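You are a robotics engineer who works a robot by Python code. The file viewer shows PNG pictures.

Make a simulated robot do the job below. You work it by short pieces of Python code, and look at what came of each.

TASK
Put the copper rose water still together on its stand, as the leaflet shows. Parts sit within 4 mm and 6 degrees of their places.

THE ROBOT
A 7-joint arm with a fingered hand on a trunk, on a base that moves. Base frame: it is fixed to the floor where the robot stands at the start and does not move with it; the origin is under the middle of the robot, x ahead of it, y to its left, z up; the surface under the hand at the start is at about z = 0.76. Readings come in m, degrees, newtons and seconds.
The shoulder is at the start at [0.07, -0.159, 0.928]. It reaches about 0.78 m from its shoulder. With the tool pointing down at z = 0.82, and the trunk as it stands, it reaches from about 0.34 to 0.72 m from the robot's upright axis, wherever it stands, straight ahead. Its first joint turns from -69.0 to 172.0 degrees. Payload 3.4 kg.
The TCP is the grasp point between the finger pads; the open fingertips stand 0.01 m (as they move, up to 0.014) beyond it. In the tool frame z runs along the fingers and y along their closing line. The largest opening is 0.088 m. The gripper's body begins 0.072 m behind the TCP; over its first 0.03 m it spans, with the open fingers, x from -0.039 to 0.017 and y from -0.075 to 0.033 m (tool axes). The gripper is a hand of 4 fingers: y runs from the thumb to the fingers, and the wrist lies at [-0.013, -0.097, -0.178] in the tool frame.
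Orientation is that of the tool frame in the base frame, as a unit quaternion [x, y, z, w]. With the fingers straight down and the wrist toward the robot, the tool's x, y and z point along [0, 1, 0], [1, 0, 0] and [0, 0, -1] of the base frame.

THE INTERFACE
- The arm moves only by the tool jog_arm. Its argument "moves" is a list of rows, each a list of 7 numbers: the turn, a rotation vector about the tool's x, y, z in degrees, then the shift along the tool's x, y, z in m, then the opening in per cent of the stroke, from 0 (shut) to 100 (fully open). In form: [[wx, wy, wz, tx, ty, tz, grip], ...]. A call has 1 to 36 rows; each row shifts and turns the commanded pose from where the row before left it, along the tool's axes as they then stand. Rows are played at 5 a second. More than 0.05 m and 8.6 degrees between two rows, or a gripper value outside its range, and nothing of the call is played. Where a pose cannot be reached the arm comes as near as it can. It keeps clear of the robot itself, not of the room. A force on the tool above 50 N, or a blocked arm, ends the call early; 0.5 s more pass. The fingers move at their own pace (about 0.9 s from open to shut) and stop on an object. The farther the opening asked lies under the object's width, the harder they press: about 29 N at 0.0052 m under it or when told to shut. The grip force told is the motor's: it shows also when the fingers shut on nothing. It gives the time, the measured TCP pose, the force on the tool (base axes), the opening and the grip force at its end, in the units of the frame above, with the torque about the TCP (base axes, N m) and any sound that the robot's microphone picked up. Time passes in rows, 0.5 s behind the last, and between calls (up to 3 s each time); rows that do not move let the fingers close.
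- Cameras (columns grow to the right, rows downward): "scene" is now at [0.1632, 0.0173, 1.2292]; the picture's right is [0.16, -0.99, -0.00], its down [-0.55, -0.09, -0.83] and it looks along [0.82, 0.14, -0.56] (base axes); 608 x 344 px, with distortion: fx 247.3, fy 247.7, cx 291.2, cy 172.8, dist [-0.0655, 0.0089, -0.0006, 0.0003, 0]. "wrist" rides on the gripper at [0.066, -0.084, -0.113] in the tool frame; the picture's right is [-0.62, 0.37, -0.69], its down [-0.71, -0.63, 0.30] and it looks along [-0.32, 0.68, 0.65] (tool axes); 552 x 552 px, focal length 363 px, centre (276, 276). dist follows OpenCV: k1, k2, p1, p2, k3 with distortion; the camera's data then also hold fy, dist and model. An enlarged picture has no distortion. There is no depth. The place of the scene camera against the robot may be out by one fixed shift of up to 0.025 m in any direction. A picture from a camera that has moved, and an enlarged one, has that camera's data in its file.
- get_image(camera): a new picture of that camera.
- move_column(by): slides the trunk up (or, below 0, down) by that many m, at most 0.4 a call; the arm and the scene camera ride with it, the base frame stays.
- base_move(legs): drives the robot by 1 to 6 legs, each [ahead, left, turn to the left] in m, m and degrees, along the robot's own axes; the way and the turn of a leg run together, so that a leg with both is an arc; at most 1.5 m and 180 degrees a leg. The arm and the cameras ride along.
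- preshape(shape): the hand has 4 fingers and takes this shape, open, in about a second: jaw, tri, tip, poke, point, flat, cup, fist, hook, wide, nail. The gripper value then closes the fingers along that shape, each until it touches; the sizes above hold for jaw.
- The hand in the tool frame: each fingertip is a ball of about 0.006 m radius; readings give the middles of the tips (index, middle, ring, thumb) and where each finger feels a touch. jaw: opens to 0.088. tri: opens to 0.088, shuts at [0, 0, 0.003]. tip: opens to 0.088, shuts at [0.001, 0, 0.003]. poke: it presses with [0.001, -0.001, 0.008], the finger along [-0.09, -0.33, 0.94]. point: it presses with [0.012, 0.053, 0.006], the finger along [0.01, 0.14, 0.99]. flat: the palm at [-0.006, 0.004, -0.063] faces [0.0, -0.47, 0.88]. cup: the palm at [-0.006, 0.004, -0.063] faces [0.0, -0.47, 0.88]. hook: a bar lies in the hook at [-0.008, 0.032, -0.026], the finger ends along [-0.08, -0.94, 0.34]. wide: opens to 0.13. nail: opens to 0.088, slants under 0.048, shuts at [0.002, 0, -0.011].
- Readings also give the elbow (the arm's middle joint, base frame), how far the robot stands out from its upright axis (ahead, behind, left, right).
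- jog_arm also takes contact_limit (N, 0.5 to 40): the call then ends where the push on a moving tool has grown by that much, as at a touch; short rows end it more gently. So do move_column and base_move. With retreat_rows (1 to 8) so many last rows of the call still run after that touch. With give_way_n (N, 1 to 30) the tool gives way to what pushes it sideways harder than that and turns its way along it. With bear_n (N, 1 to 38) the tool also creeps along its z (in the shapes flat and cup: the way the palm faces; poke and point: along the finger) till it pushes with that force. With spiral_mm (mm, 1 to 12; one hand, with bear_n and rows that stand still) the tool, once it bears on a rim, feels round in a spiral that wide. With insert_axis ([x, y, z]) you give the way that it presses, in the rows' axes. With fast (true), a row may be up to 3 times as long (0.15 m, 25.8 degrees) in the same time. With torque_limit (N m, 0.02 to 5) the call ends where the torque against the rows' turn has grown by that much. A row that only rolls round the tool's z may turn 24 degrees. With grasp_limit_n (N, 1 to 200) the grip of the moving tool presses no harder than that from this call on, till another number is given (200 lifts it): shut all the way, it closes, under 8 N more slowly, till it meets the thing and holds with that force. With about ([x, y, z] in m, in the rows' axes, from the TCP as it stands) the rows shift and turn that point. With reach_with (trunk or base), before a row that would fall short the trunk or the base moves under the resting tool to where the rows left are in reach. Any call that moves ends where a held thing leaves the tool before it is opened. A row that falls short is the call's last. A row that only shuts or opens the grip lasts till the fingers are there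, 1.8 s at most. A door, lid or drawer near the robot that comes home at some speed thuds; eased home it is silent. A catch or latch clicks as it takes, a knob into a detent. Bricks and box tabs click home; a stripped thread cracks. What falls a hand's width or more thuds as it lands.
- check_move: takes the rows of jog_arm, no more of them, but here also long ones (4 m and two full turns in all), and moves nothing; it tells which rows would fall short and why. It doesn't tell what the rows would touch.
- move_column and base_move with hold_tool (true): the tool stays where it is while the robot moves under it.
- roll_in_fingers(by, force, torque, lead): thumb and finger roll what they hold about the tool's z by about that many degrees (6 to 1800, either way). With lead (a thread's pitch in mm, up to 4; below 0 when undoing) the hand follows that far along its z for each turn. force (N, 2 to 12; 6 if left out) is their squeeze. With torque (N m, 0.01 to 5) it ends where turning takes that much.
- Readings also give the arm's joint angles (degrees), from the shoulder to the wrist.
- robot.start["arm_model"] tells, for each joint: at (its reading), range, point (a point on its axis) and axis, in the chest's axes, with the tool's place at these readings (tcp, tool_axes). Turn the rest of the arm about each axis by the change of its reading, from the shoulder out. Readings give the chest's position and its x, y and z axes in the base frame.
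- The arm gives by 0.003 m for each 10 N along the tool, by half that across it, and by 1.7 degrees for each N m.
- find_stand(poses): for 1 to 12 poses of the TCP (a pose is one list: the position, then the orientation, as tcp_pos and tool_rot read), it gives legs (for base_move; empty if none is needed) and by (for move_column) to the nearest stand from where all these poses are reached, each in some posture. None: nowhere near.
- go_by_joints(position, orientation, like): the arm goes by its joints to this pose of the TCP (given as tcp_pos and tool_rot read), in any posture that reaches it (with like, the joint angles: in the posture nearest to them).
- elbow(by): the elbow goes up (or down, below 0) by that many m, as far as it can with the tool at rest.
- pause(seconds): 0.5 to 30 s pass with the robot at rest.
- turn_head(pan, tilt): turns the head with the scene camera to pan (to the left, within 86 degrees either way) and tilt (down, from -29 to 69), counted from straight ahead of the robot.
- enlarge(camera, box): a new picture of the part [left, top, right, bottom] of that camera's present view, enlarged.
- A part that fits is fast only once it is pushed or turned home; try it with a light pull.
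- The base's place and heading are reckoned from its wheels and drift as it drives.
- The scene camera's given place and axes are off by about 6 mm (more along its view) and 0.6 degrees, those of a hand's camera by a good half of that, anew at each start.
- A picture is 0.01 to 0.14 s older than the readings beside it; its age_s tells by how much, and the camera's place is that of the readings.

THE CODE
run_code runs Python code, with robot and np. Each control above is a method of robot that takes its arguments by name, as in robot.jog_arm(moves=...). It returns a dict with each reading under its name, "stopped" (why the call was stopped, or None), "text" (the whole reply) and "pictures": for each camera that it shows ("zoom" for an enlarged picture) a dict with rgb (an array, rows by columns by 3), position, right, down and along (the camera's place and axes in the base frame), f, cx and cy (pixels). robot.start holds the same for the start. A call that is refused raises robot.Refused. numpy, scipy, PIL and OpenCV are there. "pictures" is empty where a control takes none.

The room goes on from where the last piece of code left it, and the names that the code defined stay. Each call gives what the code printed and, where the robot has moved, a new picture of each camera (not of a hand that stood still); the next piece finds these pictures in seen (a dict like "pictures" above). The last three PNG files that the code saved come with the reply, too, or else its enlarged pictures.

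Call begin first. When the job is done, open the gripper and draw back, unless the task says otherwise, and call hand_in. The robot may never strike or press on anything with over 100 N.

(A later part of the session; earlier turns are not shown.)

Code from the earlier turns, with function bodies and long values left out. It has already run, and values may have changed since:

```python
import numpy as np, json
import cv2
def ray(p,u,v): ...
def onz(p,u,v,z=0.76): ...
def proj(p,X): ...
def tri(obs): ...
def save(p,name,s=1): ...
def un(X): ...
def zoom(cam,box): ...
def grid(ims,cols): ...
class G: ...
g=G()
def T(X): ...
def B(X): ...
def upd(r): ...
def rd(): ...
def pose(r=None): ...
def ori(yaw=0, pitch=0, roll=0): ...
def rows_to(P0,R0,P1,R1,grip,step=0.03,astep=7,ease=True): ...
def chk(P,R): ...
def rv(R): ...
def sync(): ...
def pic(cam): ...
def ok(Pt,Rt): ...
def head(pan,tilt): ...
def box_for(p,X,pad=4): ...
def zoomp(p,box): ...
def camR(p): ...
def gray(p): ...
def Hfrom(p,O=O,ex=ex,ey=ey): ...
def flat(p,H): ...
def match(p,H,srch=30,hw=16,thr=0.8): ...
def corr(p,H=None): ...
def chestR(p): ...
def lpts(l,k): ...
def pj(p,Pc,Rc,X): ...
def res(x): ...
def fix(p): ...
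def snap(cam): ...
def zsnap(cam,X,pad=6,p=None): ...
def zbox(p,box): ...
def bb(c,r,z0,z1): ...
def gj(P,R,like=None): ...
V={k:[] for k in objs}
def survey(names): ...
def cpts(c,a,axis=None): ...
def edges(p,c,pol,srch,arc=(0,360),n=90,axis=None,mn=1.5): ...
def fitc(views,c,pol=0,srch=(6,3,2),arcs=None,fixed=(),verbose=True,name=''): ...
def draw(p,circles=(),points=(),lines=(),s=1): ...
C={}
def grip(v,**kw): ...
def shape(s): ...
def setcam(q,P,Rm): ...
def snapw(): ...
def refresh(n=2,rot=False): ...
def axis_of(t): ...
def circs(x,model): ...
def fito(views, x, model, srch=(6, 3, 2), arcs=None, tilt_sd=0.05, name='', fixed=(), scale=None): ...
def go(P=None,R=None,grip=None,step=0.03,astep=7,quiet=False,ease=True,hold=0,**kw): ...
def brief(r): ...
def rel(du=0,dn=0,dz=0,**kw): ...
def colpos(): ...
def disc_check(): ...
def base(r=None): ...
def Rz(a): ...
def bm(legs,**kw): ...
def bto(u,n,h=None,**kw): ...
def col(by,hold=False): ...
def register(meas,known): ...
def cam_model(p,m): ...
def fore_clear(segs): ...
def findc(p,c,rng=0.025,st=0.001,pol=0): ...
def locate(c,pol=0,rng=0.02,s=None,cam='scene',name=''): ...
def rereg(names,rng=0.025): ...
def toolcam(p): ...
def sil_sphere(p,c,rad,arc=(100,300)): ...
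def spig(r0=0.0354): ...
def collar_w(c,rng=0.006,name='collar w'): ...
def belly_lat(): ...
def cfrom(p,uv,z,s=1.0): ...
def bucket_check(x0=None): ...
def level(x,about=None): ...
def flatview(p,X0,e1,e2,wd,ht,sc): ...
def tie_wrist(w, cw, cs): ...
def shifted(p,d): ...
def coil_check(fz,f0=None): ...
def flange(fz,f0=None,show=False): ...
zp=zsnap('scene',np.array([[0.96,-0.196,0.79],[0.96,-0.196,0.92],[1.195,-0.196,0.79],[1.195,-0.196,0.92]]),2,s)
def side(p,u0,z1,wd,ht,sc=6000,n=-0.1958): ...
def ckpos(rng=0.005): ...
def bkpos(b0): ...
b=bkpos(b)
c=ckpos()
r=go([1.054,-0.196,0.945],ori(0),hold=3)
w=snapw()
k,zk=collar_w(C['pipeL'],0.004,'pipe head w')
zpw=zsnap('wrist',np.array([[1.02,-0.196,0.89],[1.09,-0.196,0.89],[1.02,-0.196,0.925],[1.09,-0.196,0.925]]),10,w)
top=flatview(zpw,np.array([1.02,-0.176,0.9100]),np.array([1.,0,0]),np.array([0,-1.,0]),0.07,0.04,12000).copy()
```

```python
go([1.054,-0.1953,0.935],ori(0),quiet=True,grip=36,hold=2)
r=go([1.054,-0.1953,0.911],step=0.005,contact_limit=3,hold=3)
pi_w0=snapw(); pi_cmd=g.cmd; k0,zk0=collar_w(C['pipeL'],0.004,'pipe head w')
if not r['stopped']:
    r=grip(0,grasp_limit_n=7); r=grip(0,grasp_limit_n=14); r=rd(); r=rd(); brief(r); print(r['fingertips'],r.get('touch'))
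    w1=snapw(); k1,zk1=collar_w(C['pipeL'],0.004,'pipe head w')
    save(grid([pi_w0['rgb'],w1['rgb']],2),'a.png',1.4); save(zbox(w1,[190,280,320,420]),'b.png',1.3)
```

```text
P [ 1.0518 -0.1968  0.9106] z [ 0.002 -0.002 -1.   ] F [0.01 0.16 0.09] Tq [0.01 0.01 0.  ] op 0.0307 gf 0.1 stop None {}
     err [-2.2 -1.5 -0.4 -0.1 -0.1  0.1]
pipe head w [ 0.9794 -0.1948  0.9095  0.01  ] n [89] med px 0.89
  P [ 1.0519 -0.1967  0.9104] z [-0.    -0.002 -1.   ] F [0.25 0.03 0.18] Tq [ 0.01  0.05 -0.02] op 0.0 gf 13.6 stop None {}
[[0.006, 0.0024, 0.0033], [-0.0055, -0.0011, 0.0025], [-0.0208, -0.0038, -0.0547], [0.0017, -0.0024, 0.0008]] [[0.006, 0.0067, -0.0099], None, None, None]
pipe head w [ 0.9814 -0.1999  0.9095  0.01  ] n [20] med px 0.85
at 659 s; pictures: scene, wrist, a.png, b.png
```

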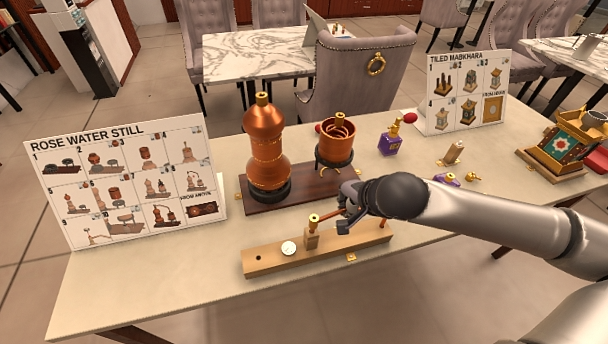

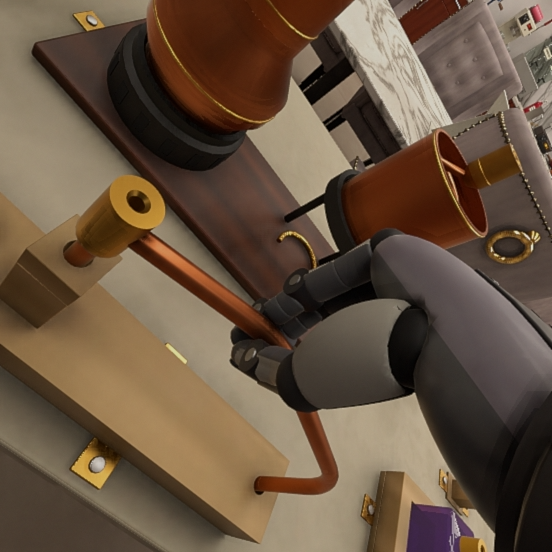

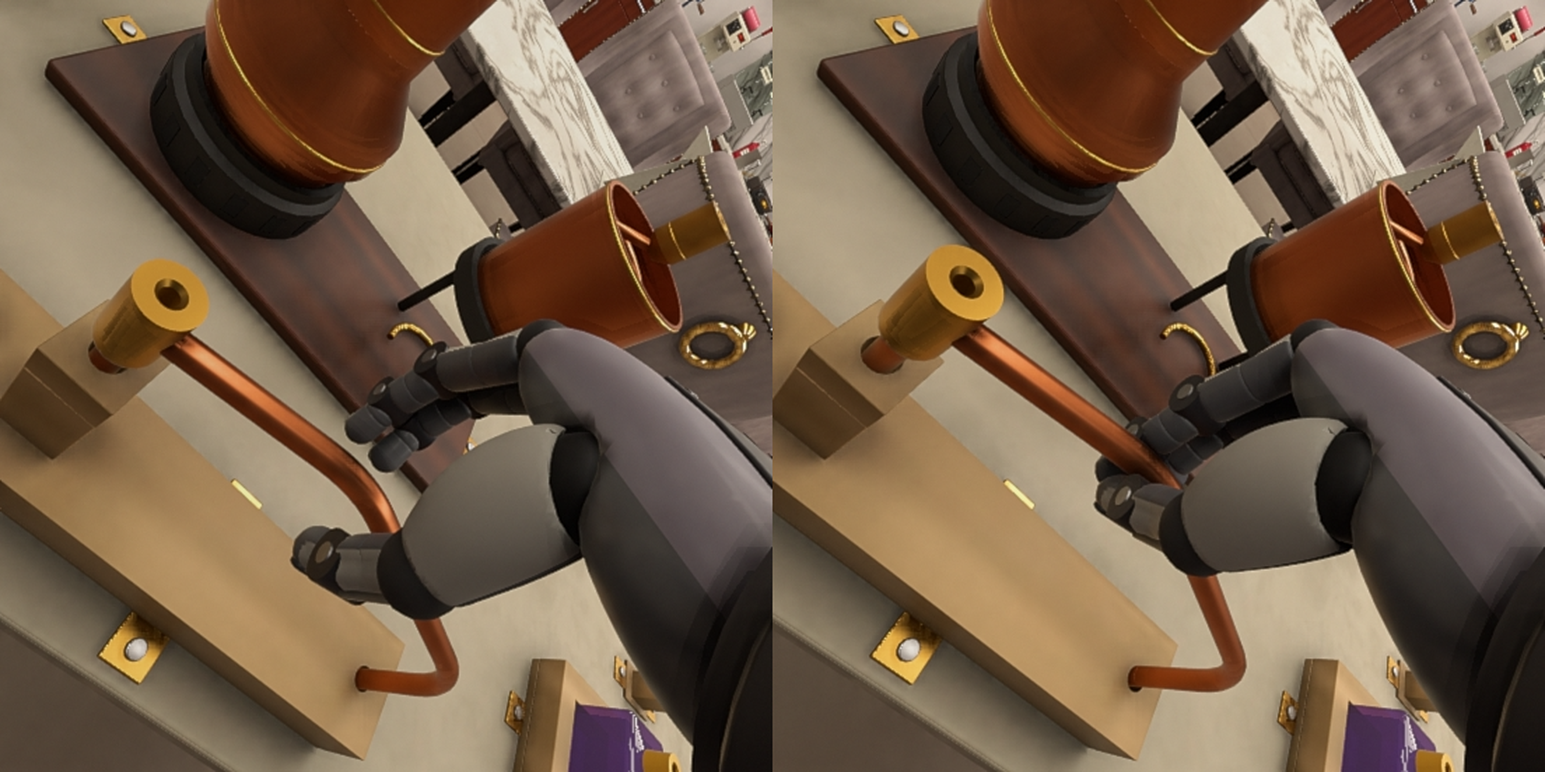

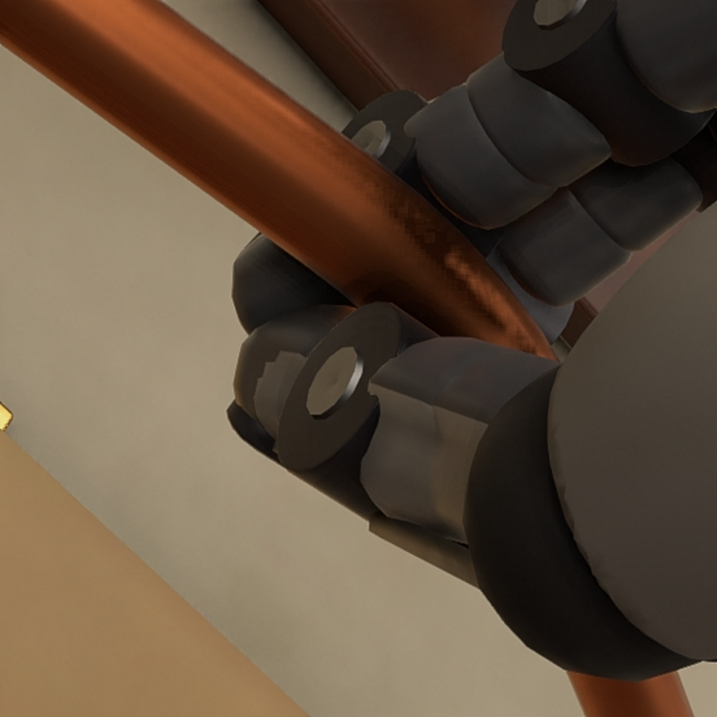

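```python
rel(0,0,-0.012,step=0.002,hold=2,contact_limit=3)
r=grip(36); brief(rd())
go([1.055,-0.1950,0.914],step=0.004,hold=3)
pi_w0=snapw(); pi_cmd=g.cmd; k0,zk0=collar_w(C['pipeL'],0.004,'pipe head w')
r=grip(17); print(r['fingertips'],r['opening'],r.get('touch')); wa=zbox(snapw(),[190,280,320,420])
r=grip(0,grasp_limit_n=4); r=rd(); r=rd(); brief(r); print(r['fingertips'],r.get('touch'))
w1=snapw(); k1,zk1=collar_w(C['pipeL'],0.004,'pipe head w')
save(grid([wa['rgb'],zbox(w1,[190,280,320,420])['rgb']],2),'b.png',1.3)
```

```text
P [ 1.0526 -0.1977  0.8978] z [ 0.002 -0.002 -1.   ] F [-0.21 -0.26 -0.23] Tq [-0.03 -0.    0.  ] op 0.0 gf 6.2 stop None {}
     err [-1.4 -2.4 -1.2 -0.1 -0.1  0.1]
  P [ 1.0525 -0.1977  0.8979] z [ 0.002 -0.002 -1.   ] F [ 0.08  0.06 -0.21] Tq [-0.01  0.    0.01] op 0.0298 gf 0.1 stop None {}
  P [ 1.0542 -0.1961  0.9141] z [ 0.002 -0.002 -1.   ] F [ 0.17 -0.4  -0.03] Tq [-0.03 -0.05  0.  ] op 0.0298 gf 0.0 stop None {}
     err [-0.8 -1.1  0.1 -0.1 -0.1  0.1]
pipe head w [ 0.9794 -0.1956  0.9095  0.01  ] n [90] med px 0.72
[[0.0072, 0.0131, 0.0027], [-0.0083, 0.0126, 0.0039], [-0.0209, -0.0065, -0.0459], [0.0002, -0.0137, 0.0017]] 0.0144 None
  P [ 1.0542 -0.1961  0.9138] z [ 0.002 -0.002 -1.   ] F [ 0.25 -0.11  0.17] Tq [ 0.02 -0.    0.04] op 0.002 gf 4.0 stop None {}
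[[0.0067, 0.0063, 0.0027], [-0.0066, 0.0072, 0.0043], [-0.0214, -0.0052, -0.0524], [0.0003, -0.0102, 0.0033]] [[0.0077, 0.0031, 0.0012], [-0.0075, 0.0026, 0.0023], None, [0.0, -0.0057, 0.0012]]
pipe head w [ 0.9795 -0.1931  0.9095  0.01  ] n [45] med px 0.34
at 669 s; pictures: scene, wrist, b.png
```

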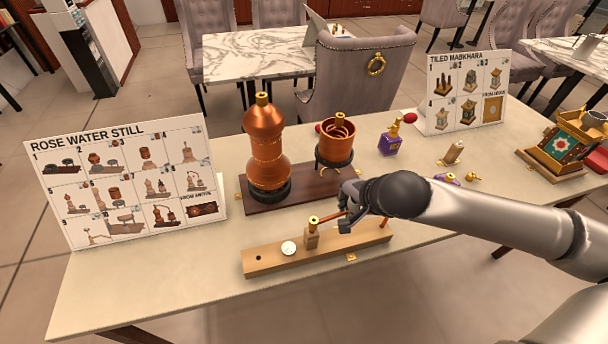

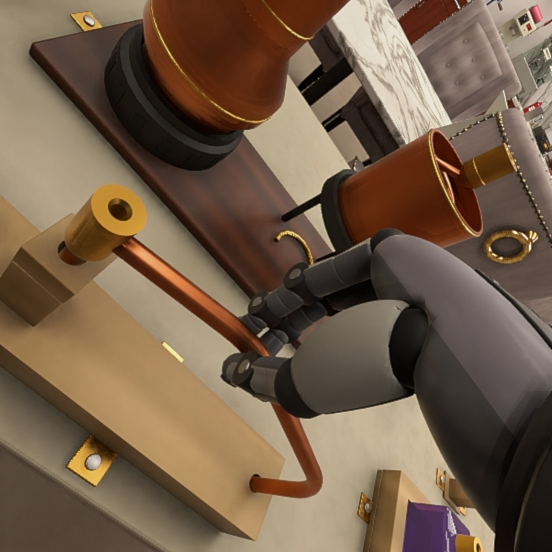

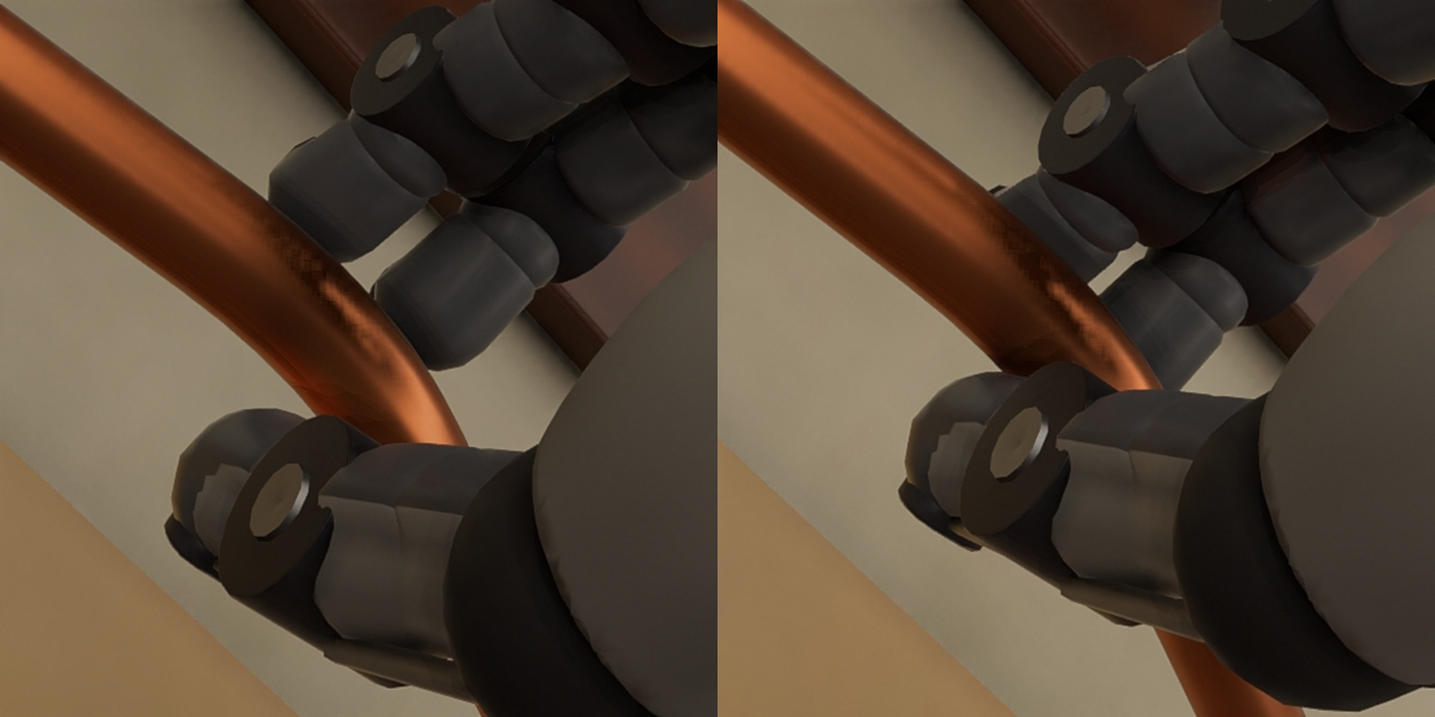

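```python
r=grip(0,grasp_limit_n=5)
r=rel(0,0,0.015,step=0.002,hold=5,contact_limit=4); print(r['fingertips'],r.get('touch'))
w2=snapw()
save(grid([w1['rgb'],w2['rgb']],2),'a.png',1.5)
```

```text
P [ 1.0543 -0.1968  0.9293] z [ 0.002 -0.002 -1.   ] F [ 0.11 -0.36 -1.2 ] Tq [ 0.02 -0.02 -0.02] op 0.0026 gf 5.6 stop None {}
     err [-0.7 -1.8  0.3 -0.1 -0.1  0.1]
[[0.0067, 0.0063, 0.0027], [-0.0066, 0.0072, 0.0043], [-0.0208, -0.004, -0.0535], [-0.0002, -0.0096, 0.0033]] [[0.0083, 0.0032, -0.0004], [-0.0075, 0.0033, 0.0024], None, [0.0003, -0.0063, 0.0012]]
at 673 s; pictures: scene, wrist, a.png
```

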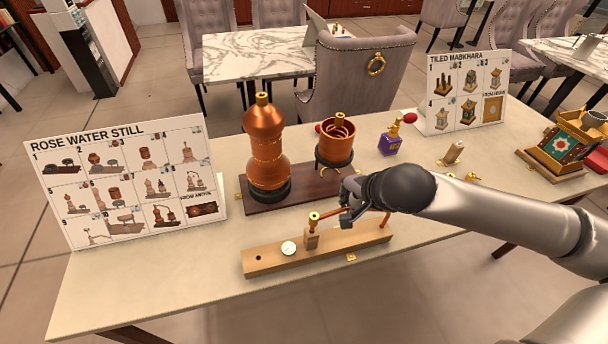

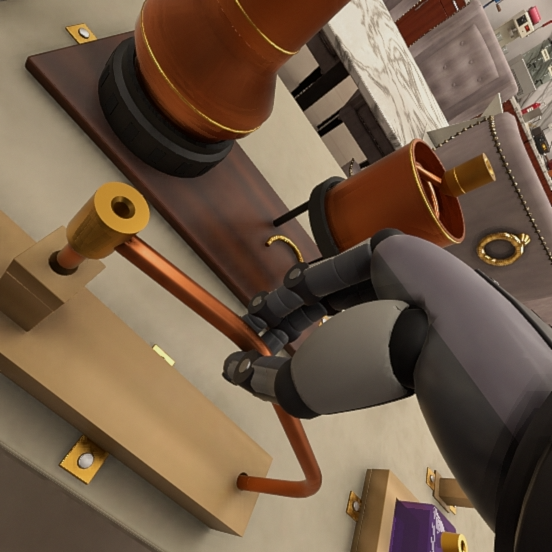

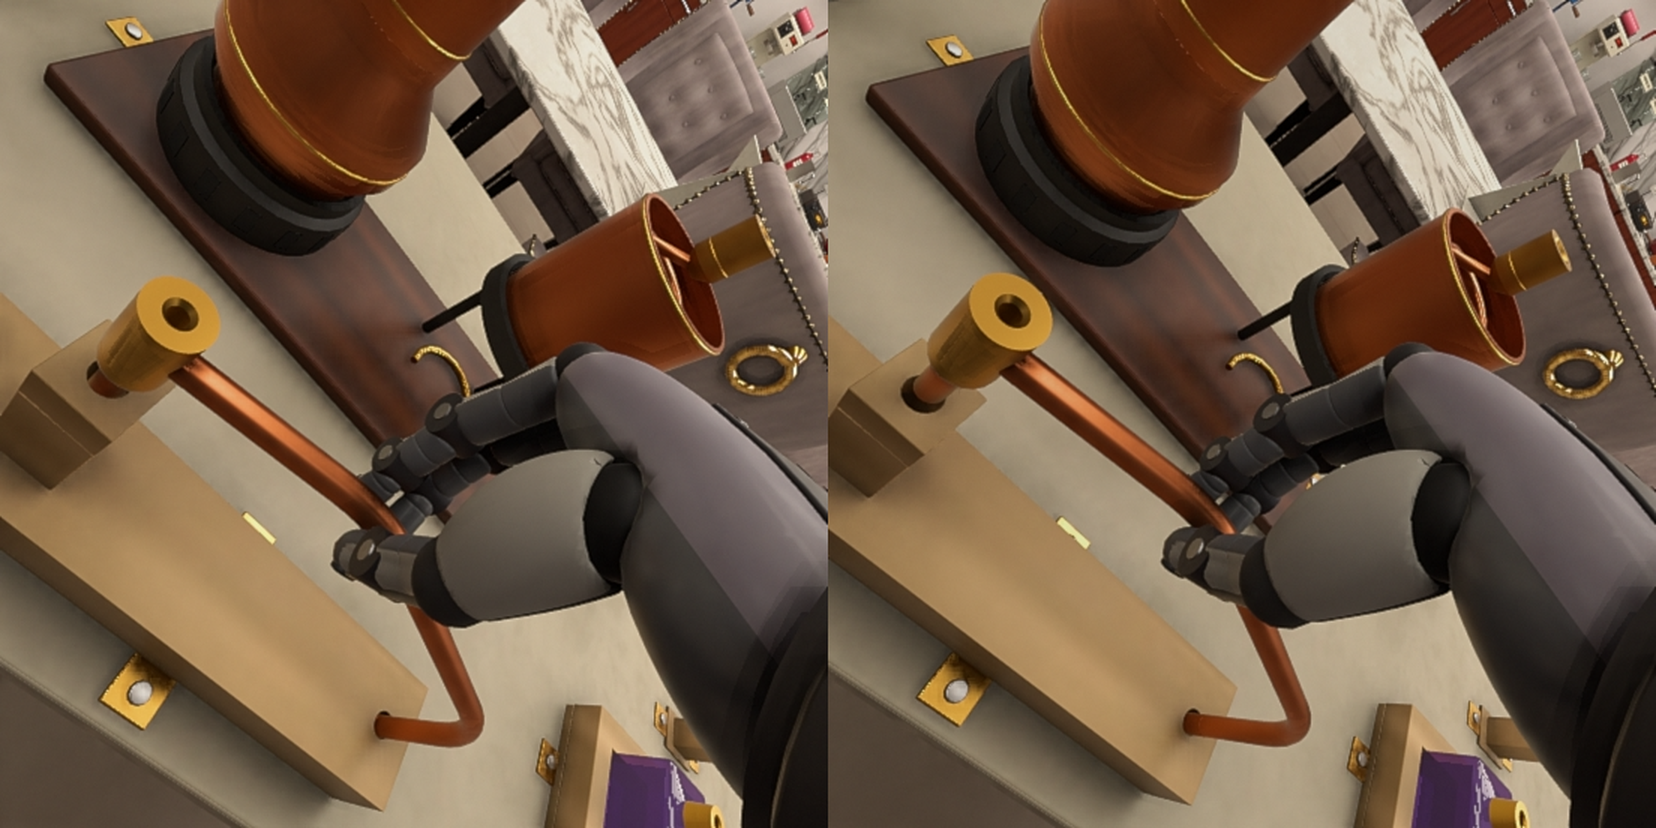

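```python
def headpx(w):
    z=zbox(w,[70,165,170,265]); q=toolcam(z); k=findc(q,[0.077,0.0,0.001,0.01],0.012,0.0005); k=fitc([q],k,0,fixed=(3,),verbose=False,srch=(10,5,2)); return k
print(headpx(snapw()))
r=rel(0,0,0.012,step=0.002,hold=2,contact_limit=4); print(headpx(snapw()))
robot.pause(seconds=5); print(headpx(snapw()))
robot.pause(seconds=10); r=rd(); w3=snapw(); print(headpx(w3)); print(r['fingertips'],r.get('touch'))
save(grid([w2['rgb'],w3['rgb']],2),'a.png',1.5)
```

```text
[ 0.0753  0.0003 -0.0006  0.01  ]
  P [ 1.0552 -0.1974  0.9409] z [ 0.002 -0.002 -1.   ] F [-0.14 -0.02 -0.95] Tq [0.   0.   0.02] op 0.0026 gf 5.1 stop None {}
     err [ 0.2 -2.4 -0.1 -0.1 -0.1  0.1]
[ 0.0753  0.0005 -0.0011  0.01  ]
[ 0.0753  0.0005 -0.0011  0.01  ]
[ 0.0753  0.0005 -0.0012  0.01  ]
[[0.0067, 0.0063, 0.0027], [-0.0066, 0.0072, 0.0043], [-0.0208, -0.004, -0.0535], [-0.0002, -0.0096, 0.0033]] [[0.0081, 0.0047, -0.0003], [-0.007, 0.0027, 0.0022], None, [0.0, -0.0047, -0.0001]]
at 691 s; pictures: scene, wrist, a.png
```

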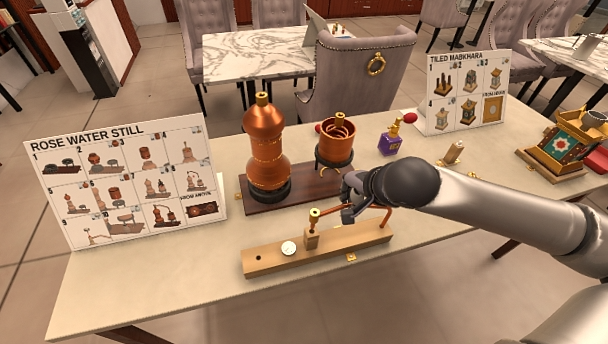

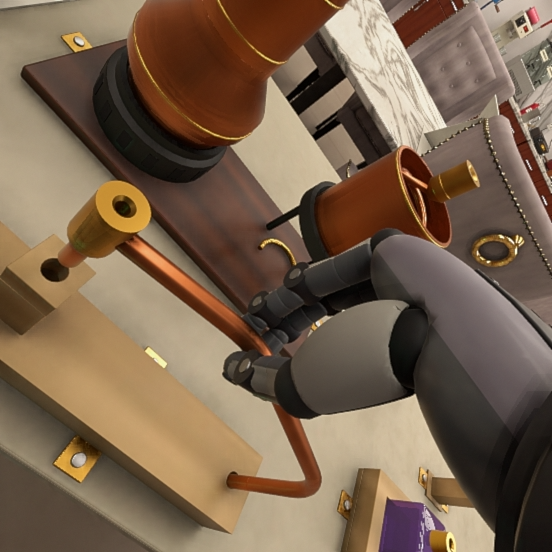

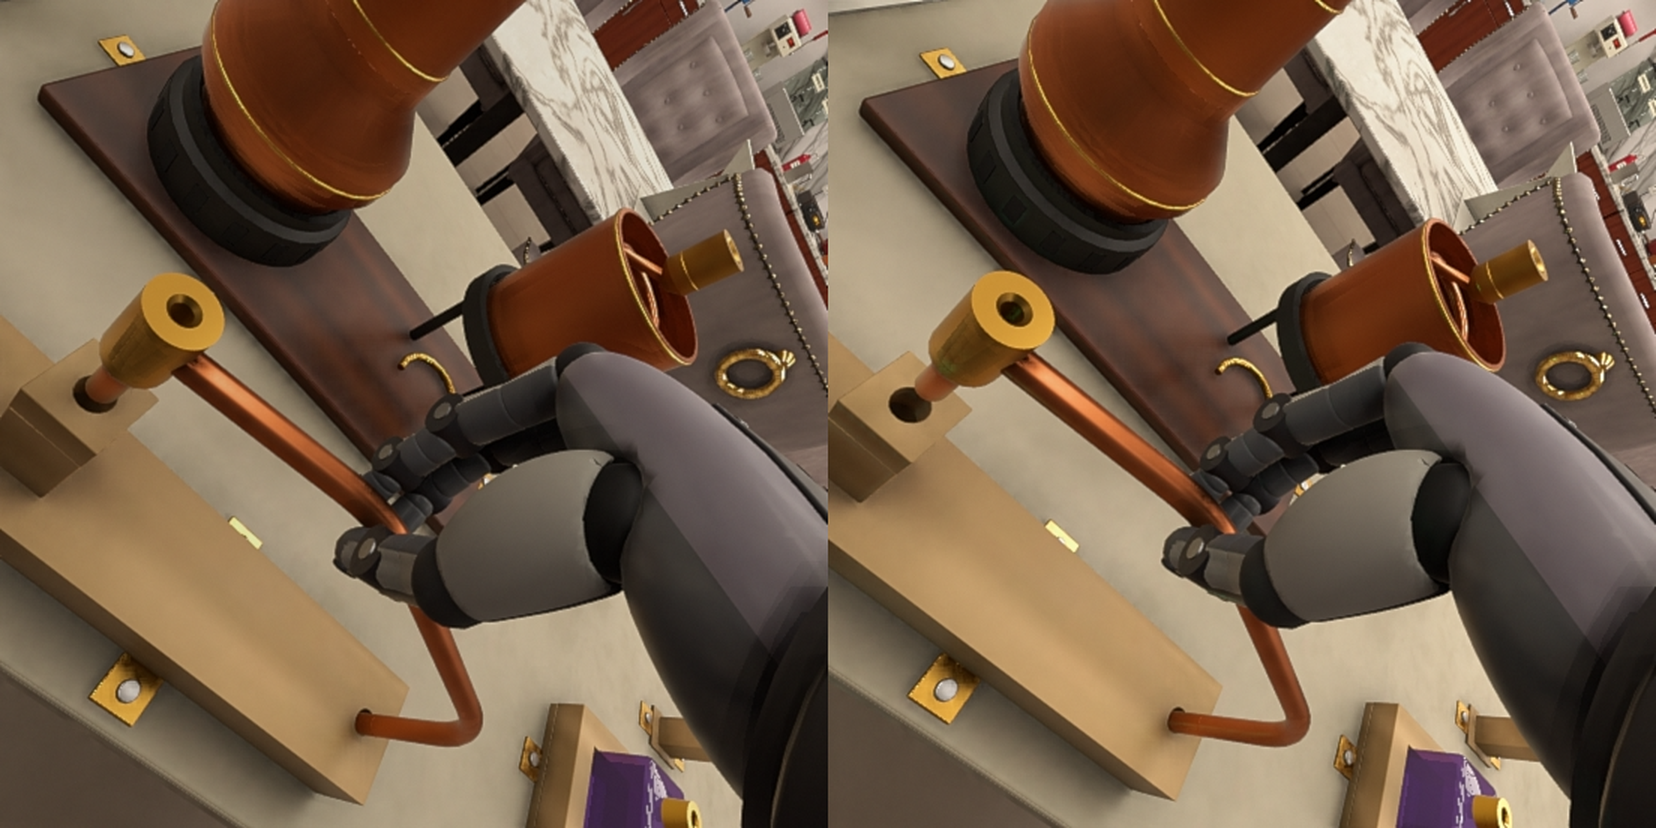

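```python
ims=[]
for i in range(4):
    r=rel(0,0,0.005,step=0.0025,hold=3,contact_limit=4,quiet=True); w=snapw(); k=headpx(w); print(g.cmd[0][2].round(4),k,r['mean force']); ims.append(zbox(w,[200,430,330,520])['rgb'])
    if abs(k[2]+0.001)>0.003: break
save(grid(ims,4),'a.png',0.8)
```

```text
0.946 [ 0.0753  0.001  -0.0013  0.01  ] [-0.3, 0.33, -0.88]
0.951 [ 0.0752  0.0024 -0.0015  0.01  ] [0.27, -0.04, -0.52]
0.956 [ 0.0741 -0.0069 -0.0004  0.01  ] [0.07, -0.07, -0.61]
0.961 [ 0.0672  0.0041 -0.0092  0.01  ] [0.04, 0.05, -1.14]
at 698 s; pictures: scene, wrist, a.png
```

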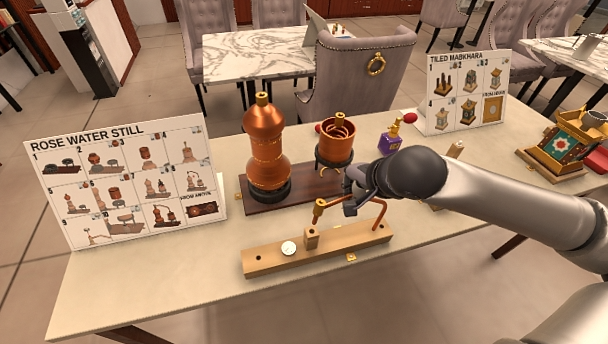

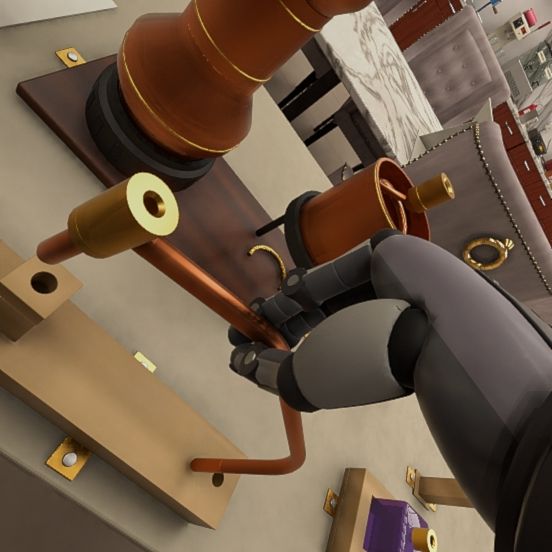

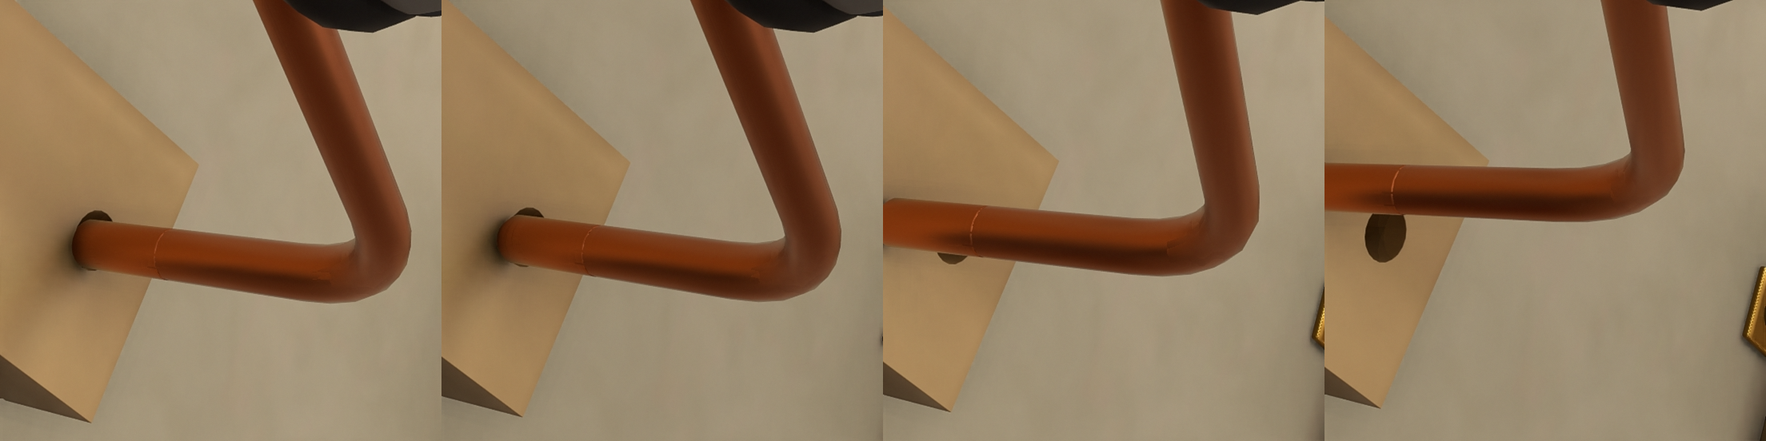

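```python
r=rd(); brief(r); print(r['fingertips'],r.get('touch'))
w=snapw(); s=snap('scene')
wl=zbox(w,[20,160,190,310]); wr=zbox(w,[175,420,315,510])
sl=zbox(s,[295,190,345,245]); sr=zbox(s,[355,195,400,240])
save(grid([wl['rgb'],wr['rgb']],2),'a.png',1.5); save(grid([sl['rgb'],sr['rgb']],2),'b.png',1.5)
```

```text
P [ 1.0543 -0.1971  0.9616] z [-0.    -0.002 -1.   ] F [ 0.21  0.03 -0.8 ] Tq [0.02 0.03 0.  ] op 0.0 gf 4.9 stop None {}
[[0.0071, 0.0031, 0.0038], [-0.0082, 0.0031, 0.0027], [-0.0208, -0.004, -0.0535], [-0.0002, -0.0051, 0.0019]] [[0.0084, 0.004, -0.0109], [-0.0067, 0.001, -0.0013], None, [0.0001, -0.0019, -0.0041]]
at 699 s; pictures: scene, wrist, a.png, b.png
```

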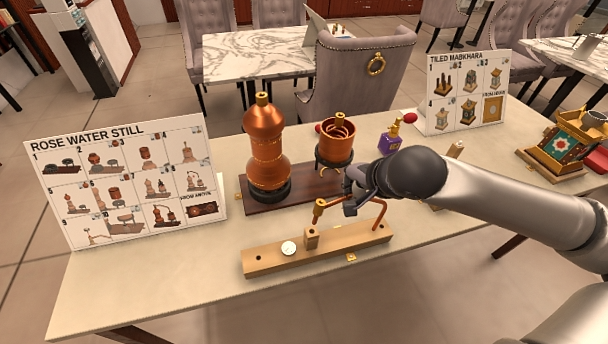

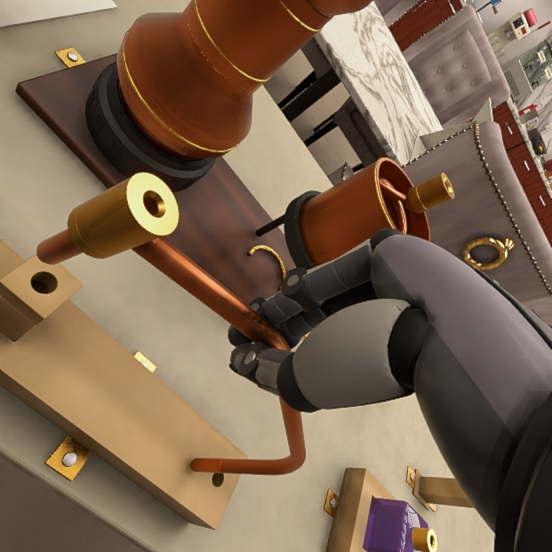

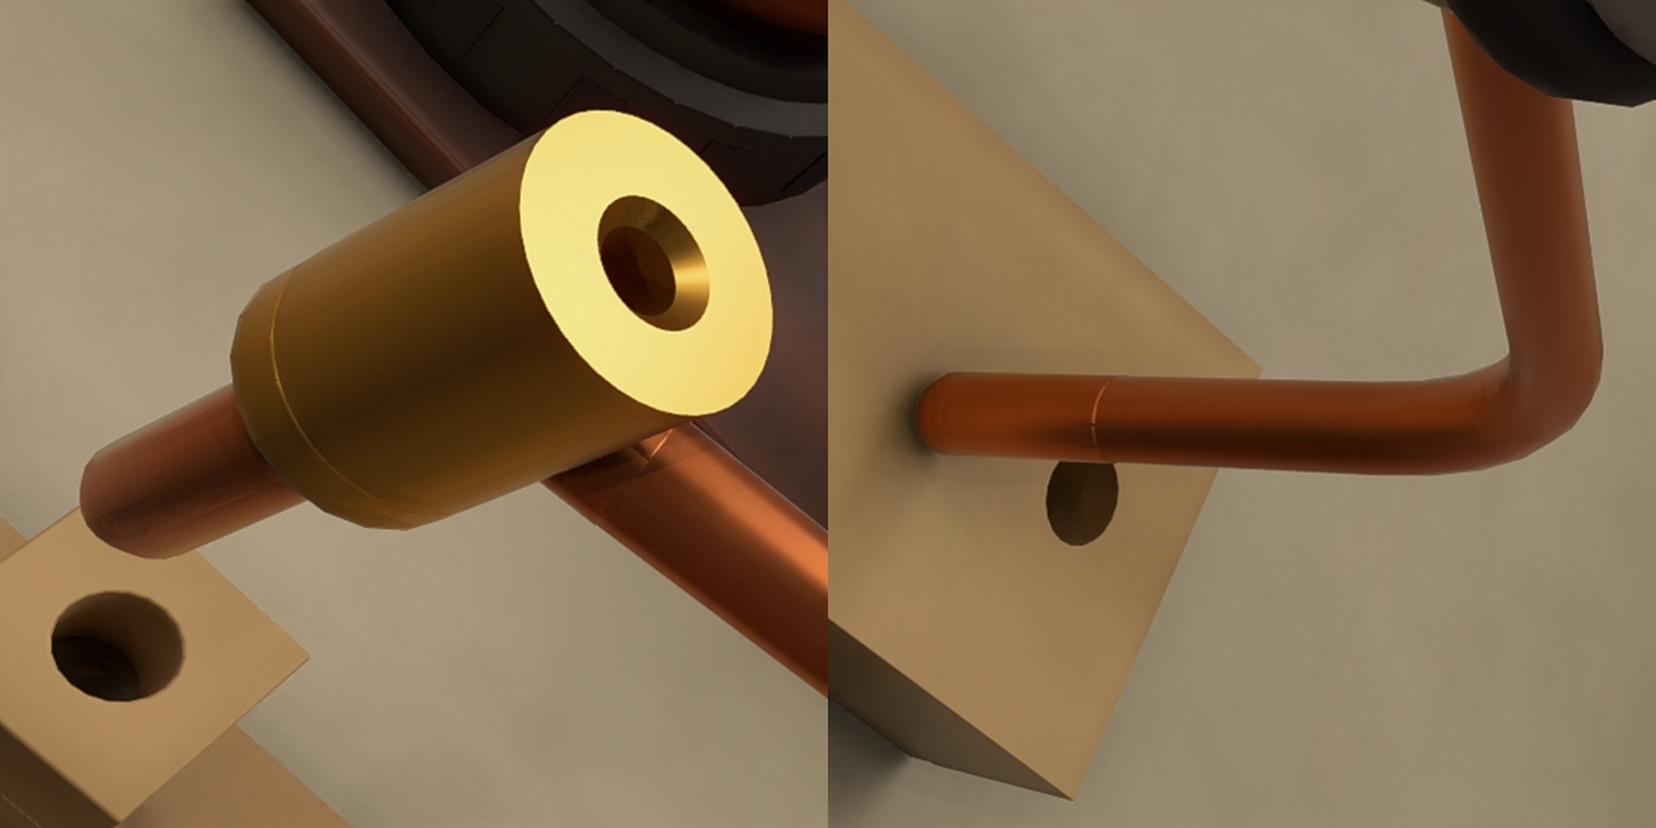

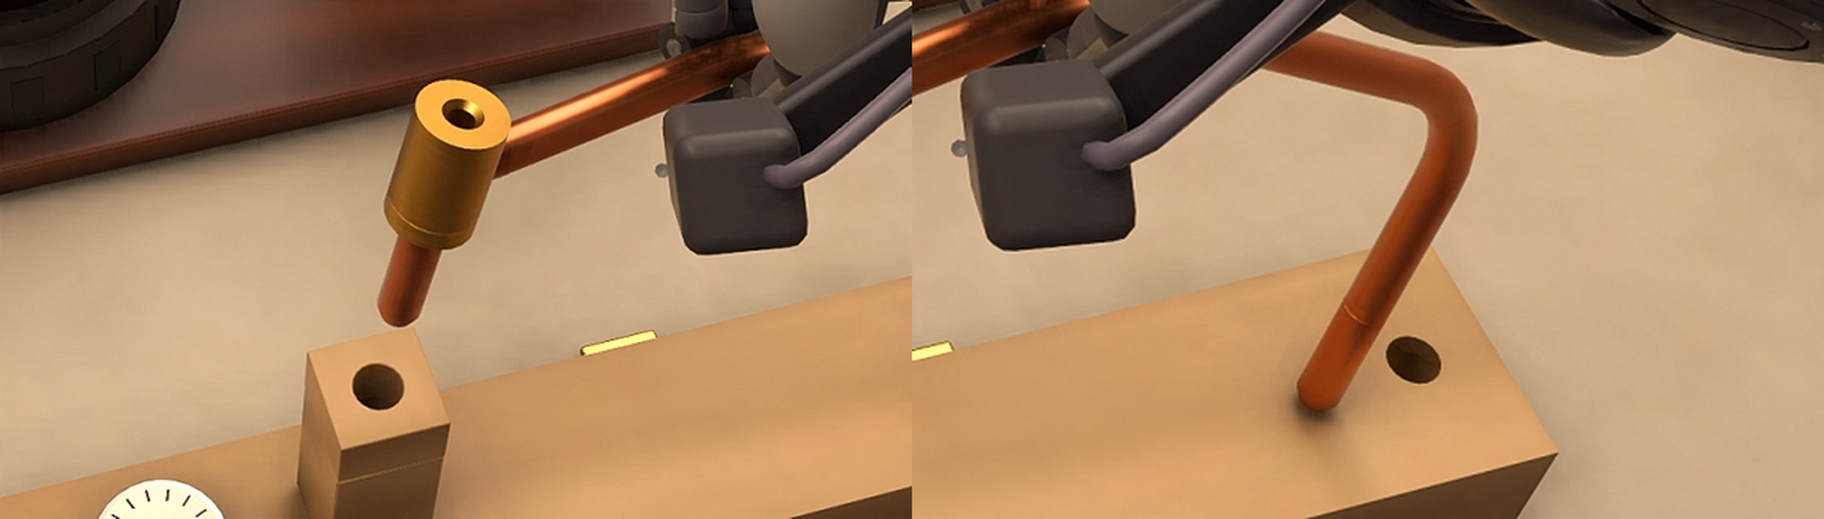

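```python
pts_=dict(head=((wl,653,263),(sl,462,113)),ltip=((wl,130,505),(sl,398,308)),lhole=((wl,118,646),(sl,378,386)),rtip=((wr,950-828,412),(sr,1319-912,394)),rhole=((wr,1082-828,500),(sr,1413-912,359)),rseam=((wr,1112-828,420),(sr,1359-912,308)))
PP={}
for k,(a,b) in pts_.items():
    X,e=tri([(a[0],a[1]/1.5,a[2]/1.5),(b[0],b[1]/1.5,b[2]/1.5)]); PP[k]=X; print(k,X,e)
print('lhole s',onz(sl,378/1.5,386/1.5,0.862),onz(sl,378/1.5,386/1.5,0.865),'rhole s',onz(sr,501/1.5,359/1.5,0.7955),onz(sr,501/1.5,359/1.5,0.7975))
print('rtip s',onz(sr,407/1.5,394/1.5,0.801))
d=PP['head']-PP['ltip']; print('left axis',np.degrees(d[:2]/d[2]),np.linalg.norm(d)); d=PP['rtip']-PP['head']; print(d,np.linalg.norm(d))
print(fitc([sl],[*onz(sl,378/1.5,386/1.5,0.863),0.006],1,fixed=(2,),verbose=False),fitc([sr],[*onz(sr,501/1.5,359/1.5,0.7965),0.006],1,fixed=(2,),verbose=False))
```

```text
head [ 0.9857 -0.2015  0.9825] [0.0007 0.0007]
ltip [ 0.9735 -0.2093  0.9238] [0.0002 0.0002]
lhole [ 0.9784 -0.1933  0.8607] [0.0004 0.0004]
rtip [ 1.1533 -0.1976  0.7954] [0.0008 0.0008]
rhole [ 1.1757 -0.1974  0.8008] [0.0006 0.0006]
rseam [ 1.1514 -0.1985  0.835 ] [0.0007 0.0007]
lhole s [ 0.9782 -0.1944  0.862 ] [ 0.9774 -0.1959  0.865 ] rhole s [ 1.1781 -0.1955  0.7955] [ 1.1769 -0.1964  0.7975]
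rtip s [ 1.1496 -0.2006  0.801 ]
left axis [11.9813  7.687 ] 0.06042229288270568
[ 0.1676  0.0039 -0.1871] 0.251192445261504
[ 0.9779 -0.1951  0.863   0.0063] [ 1.1775 -0.1962  0.7965  0.0062]
at 699 s; pictures: none, as the robot has not moved
```

```python
def wrench(n=60):
    F=[];Tq=[]
    for i in range(n):
        r=rd(); F.append(g.R@np.array(r['mean force'])); Tq.append(g.R@np.array(r['ft_torque']))
    print('F',np.mean(F,0),np.std(F,0)/np.sqrt(n),'T',np.mean(Tq,0),np.std(Tq,0)/np.sqrt(n)); return np.mean(F,0),np.mean(Tq,0)
F,Tq=wrench(80)
P,R=pose(); M=Tq+np.cross(P-np.array([1.151,-0.199,0.7965]),F); print('weight moment about tip',M)
```

```text
F [ 0.025   0.0312 -0.9226] [0.0241 0.0219 0.0257] T [0.0027 0.0093 0.0005] [0.0023 0.0021 0.0023]
weight moment about tip [-0.0041 -0.0758 -0.0026]
at 740 s; pictures: scene, wrist
```

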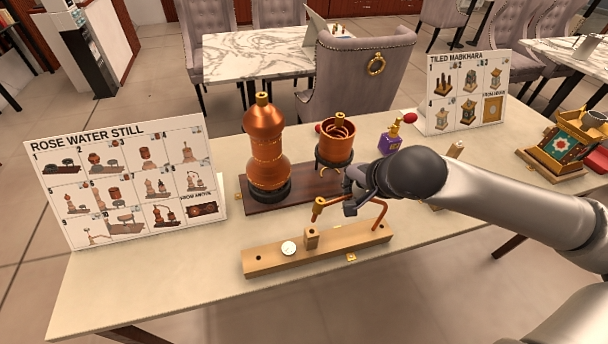

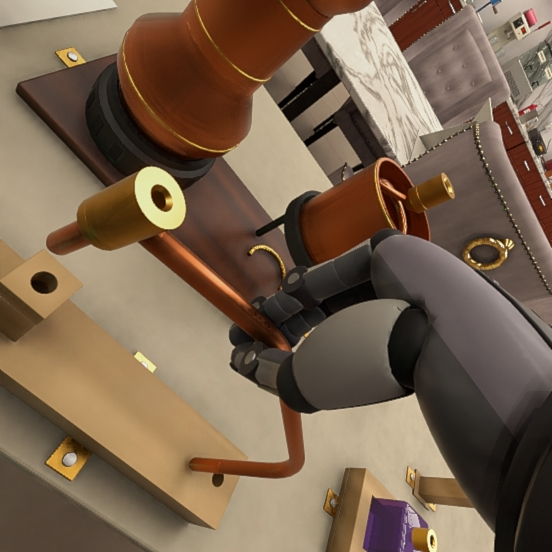

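```python
def pipeviews():
    global w,s,wl,wr,sl,sr
    w=snapw(); s=snap('scene')
    wl=zbox(w,[20,150,200,310]); wr=zbox(w,[180,425,330,520])
    sl=zbox(s,[295,195,345,250]); sr=zbox(s,[360,198,405,243])
    save(grid([wl['rgb'],wr['rgb']],2),'a.png',1.5); save(grid([sl['rgb'],sr['rgb']],2),'b.png',1.5)
r=go([1.052,-0.1945,0.948],ori(-3),step=0.002,astep=0.5,hold=3,contact_limit=3)
pipeviews()
```

```text
P [ 1.0507 -0.1965  0.9475] z [-0.005 -0.005 -1.   ] F [-0.33 -0.23 -1.18] Tq [ 0.02  0.02 -0.02] op 0.0 gf 4.6 stop None {}
     err [-1.3 -2.  -0.5 -0.3  0.3 -0. ]
at 742 s; pictures: scene, wrist, a.png, b.png
```

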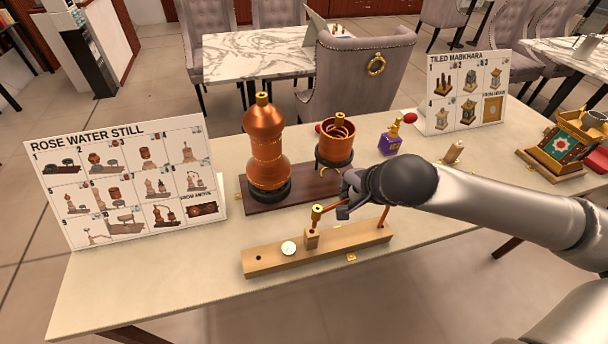

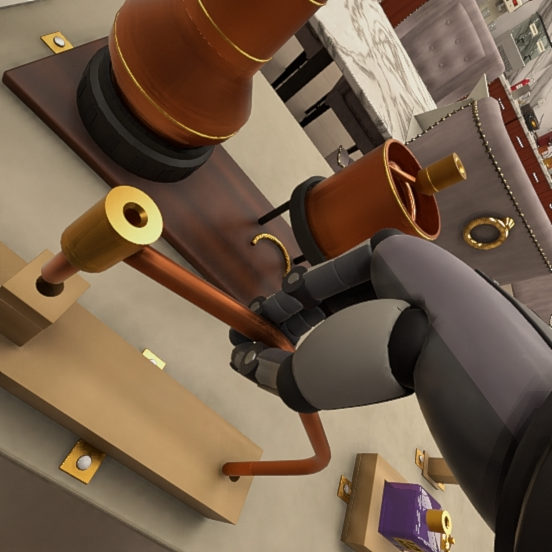

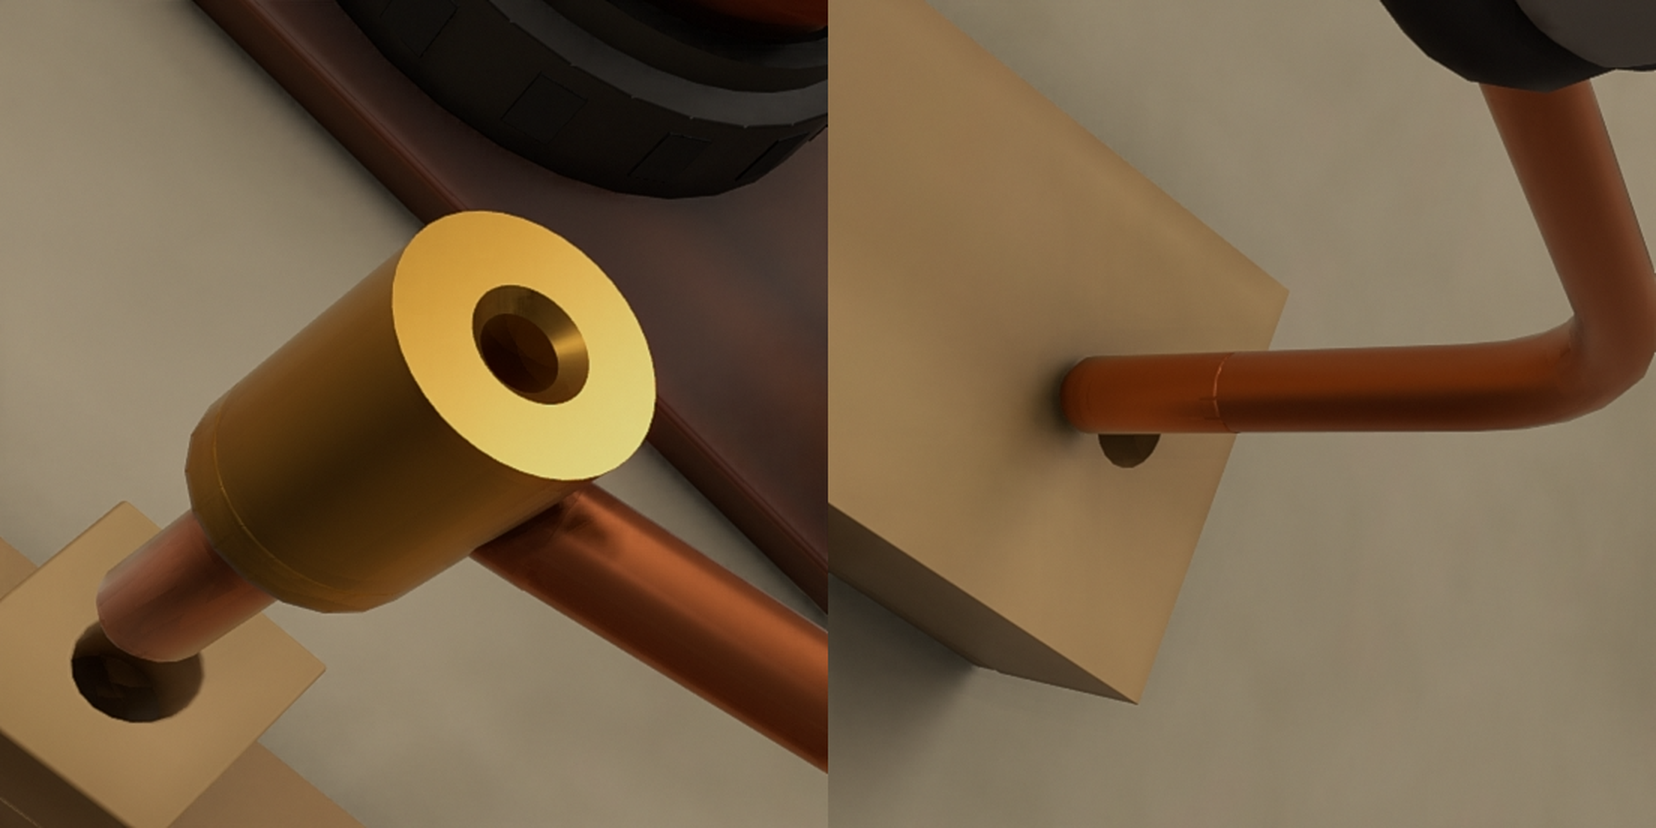

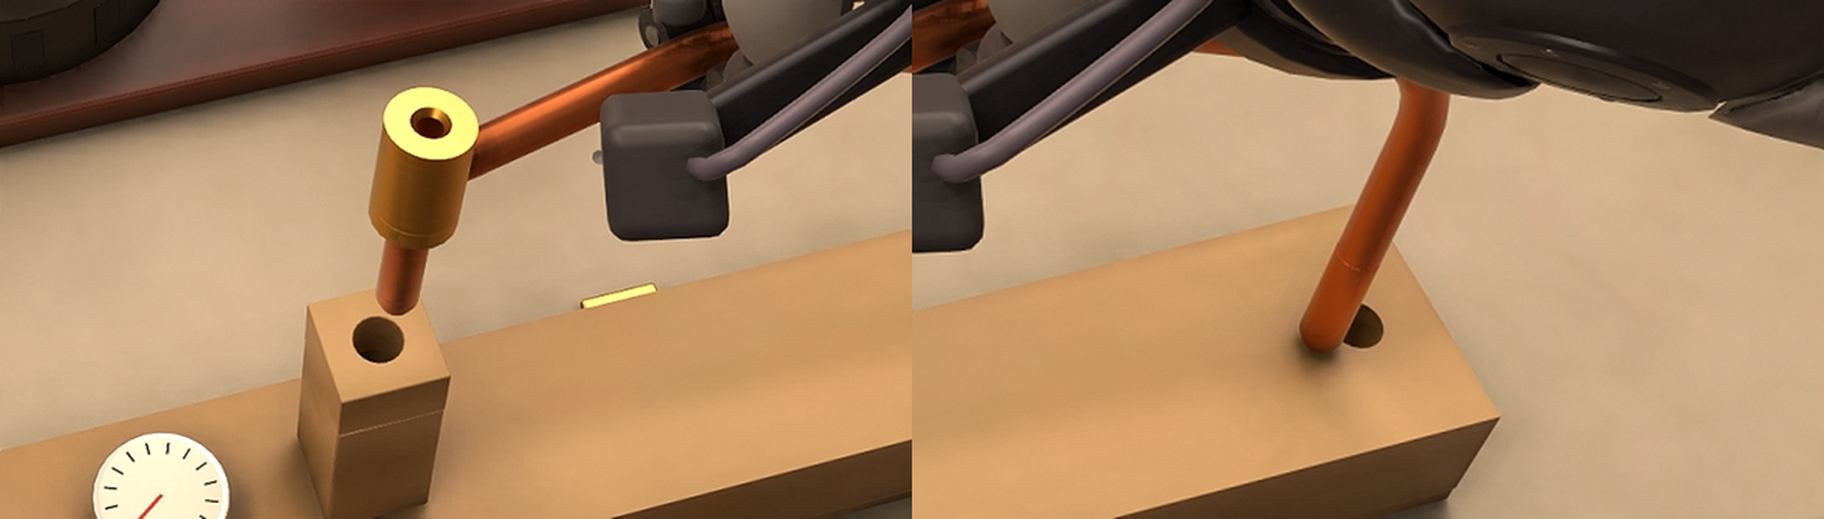

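```python
import inspect
print(g.cmd)
brief(rd())
pipeviews()
```

```text
(array([ 1.052 , -0.1945,  0.948 ]), array([[-0.9986,  0.0523,  0.    ],
       [ 0.0523,  0.9986,  0.    ],
       [ 0.    ,  0.    , -1.    ]]))
  P [ 1.0509 -0.1961  0.9478] z [-0.005 -0.005 -1.   ] F [-0.38 -0.23 -0.88] Tq [ 0.02 -0.02  0.01] op 0.0 gf 5.6 stop None {}
at 743 s; pictures: scene, wrist, a.png, b.png
```

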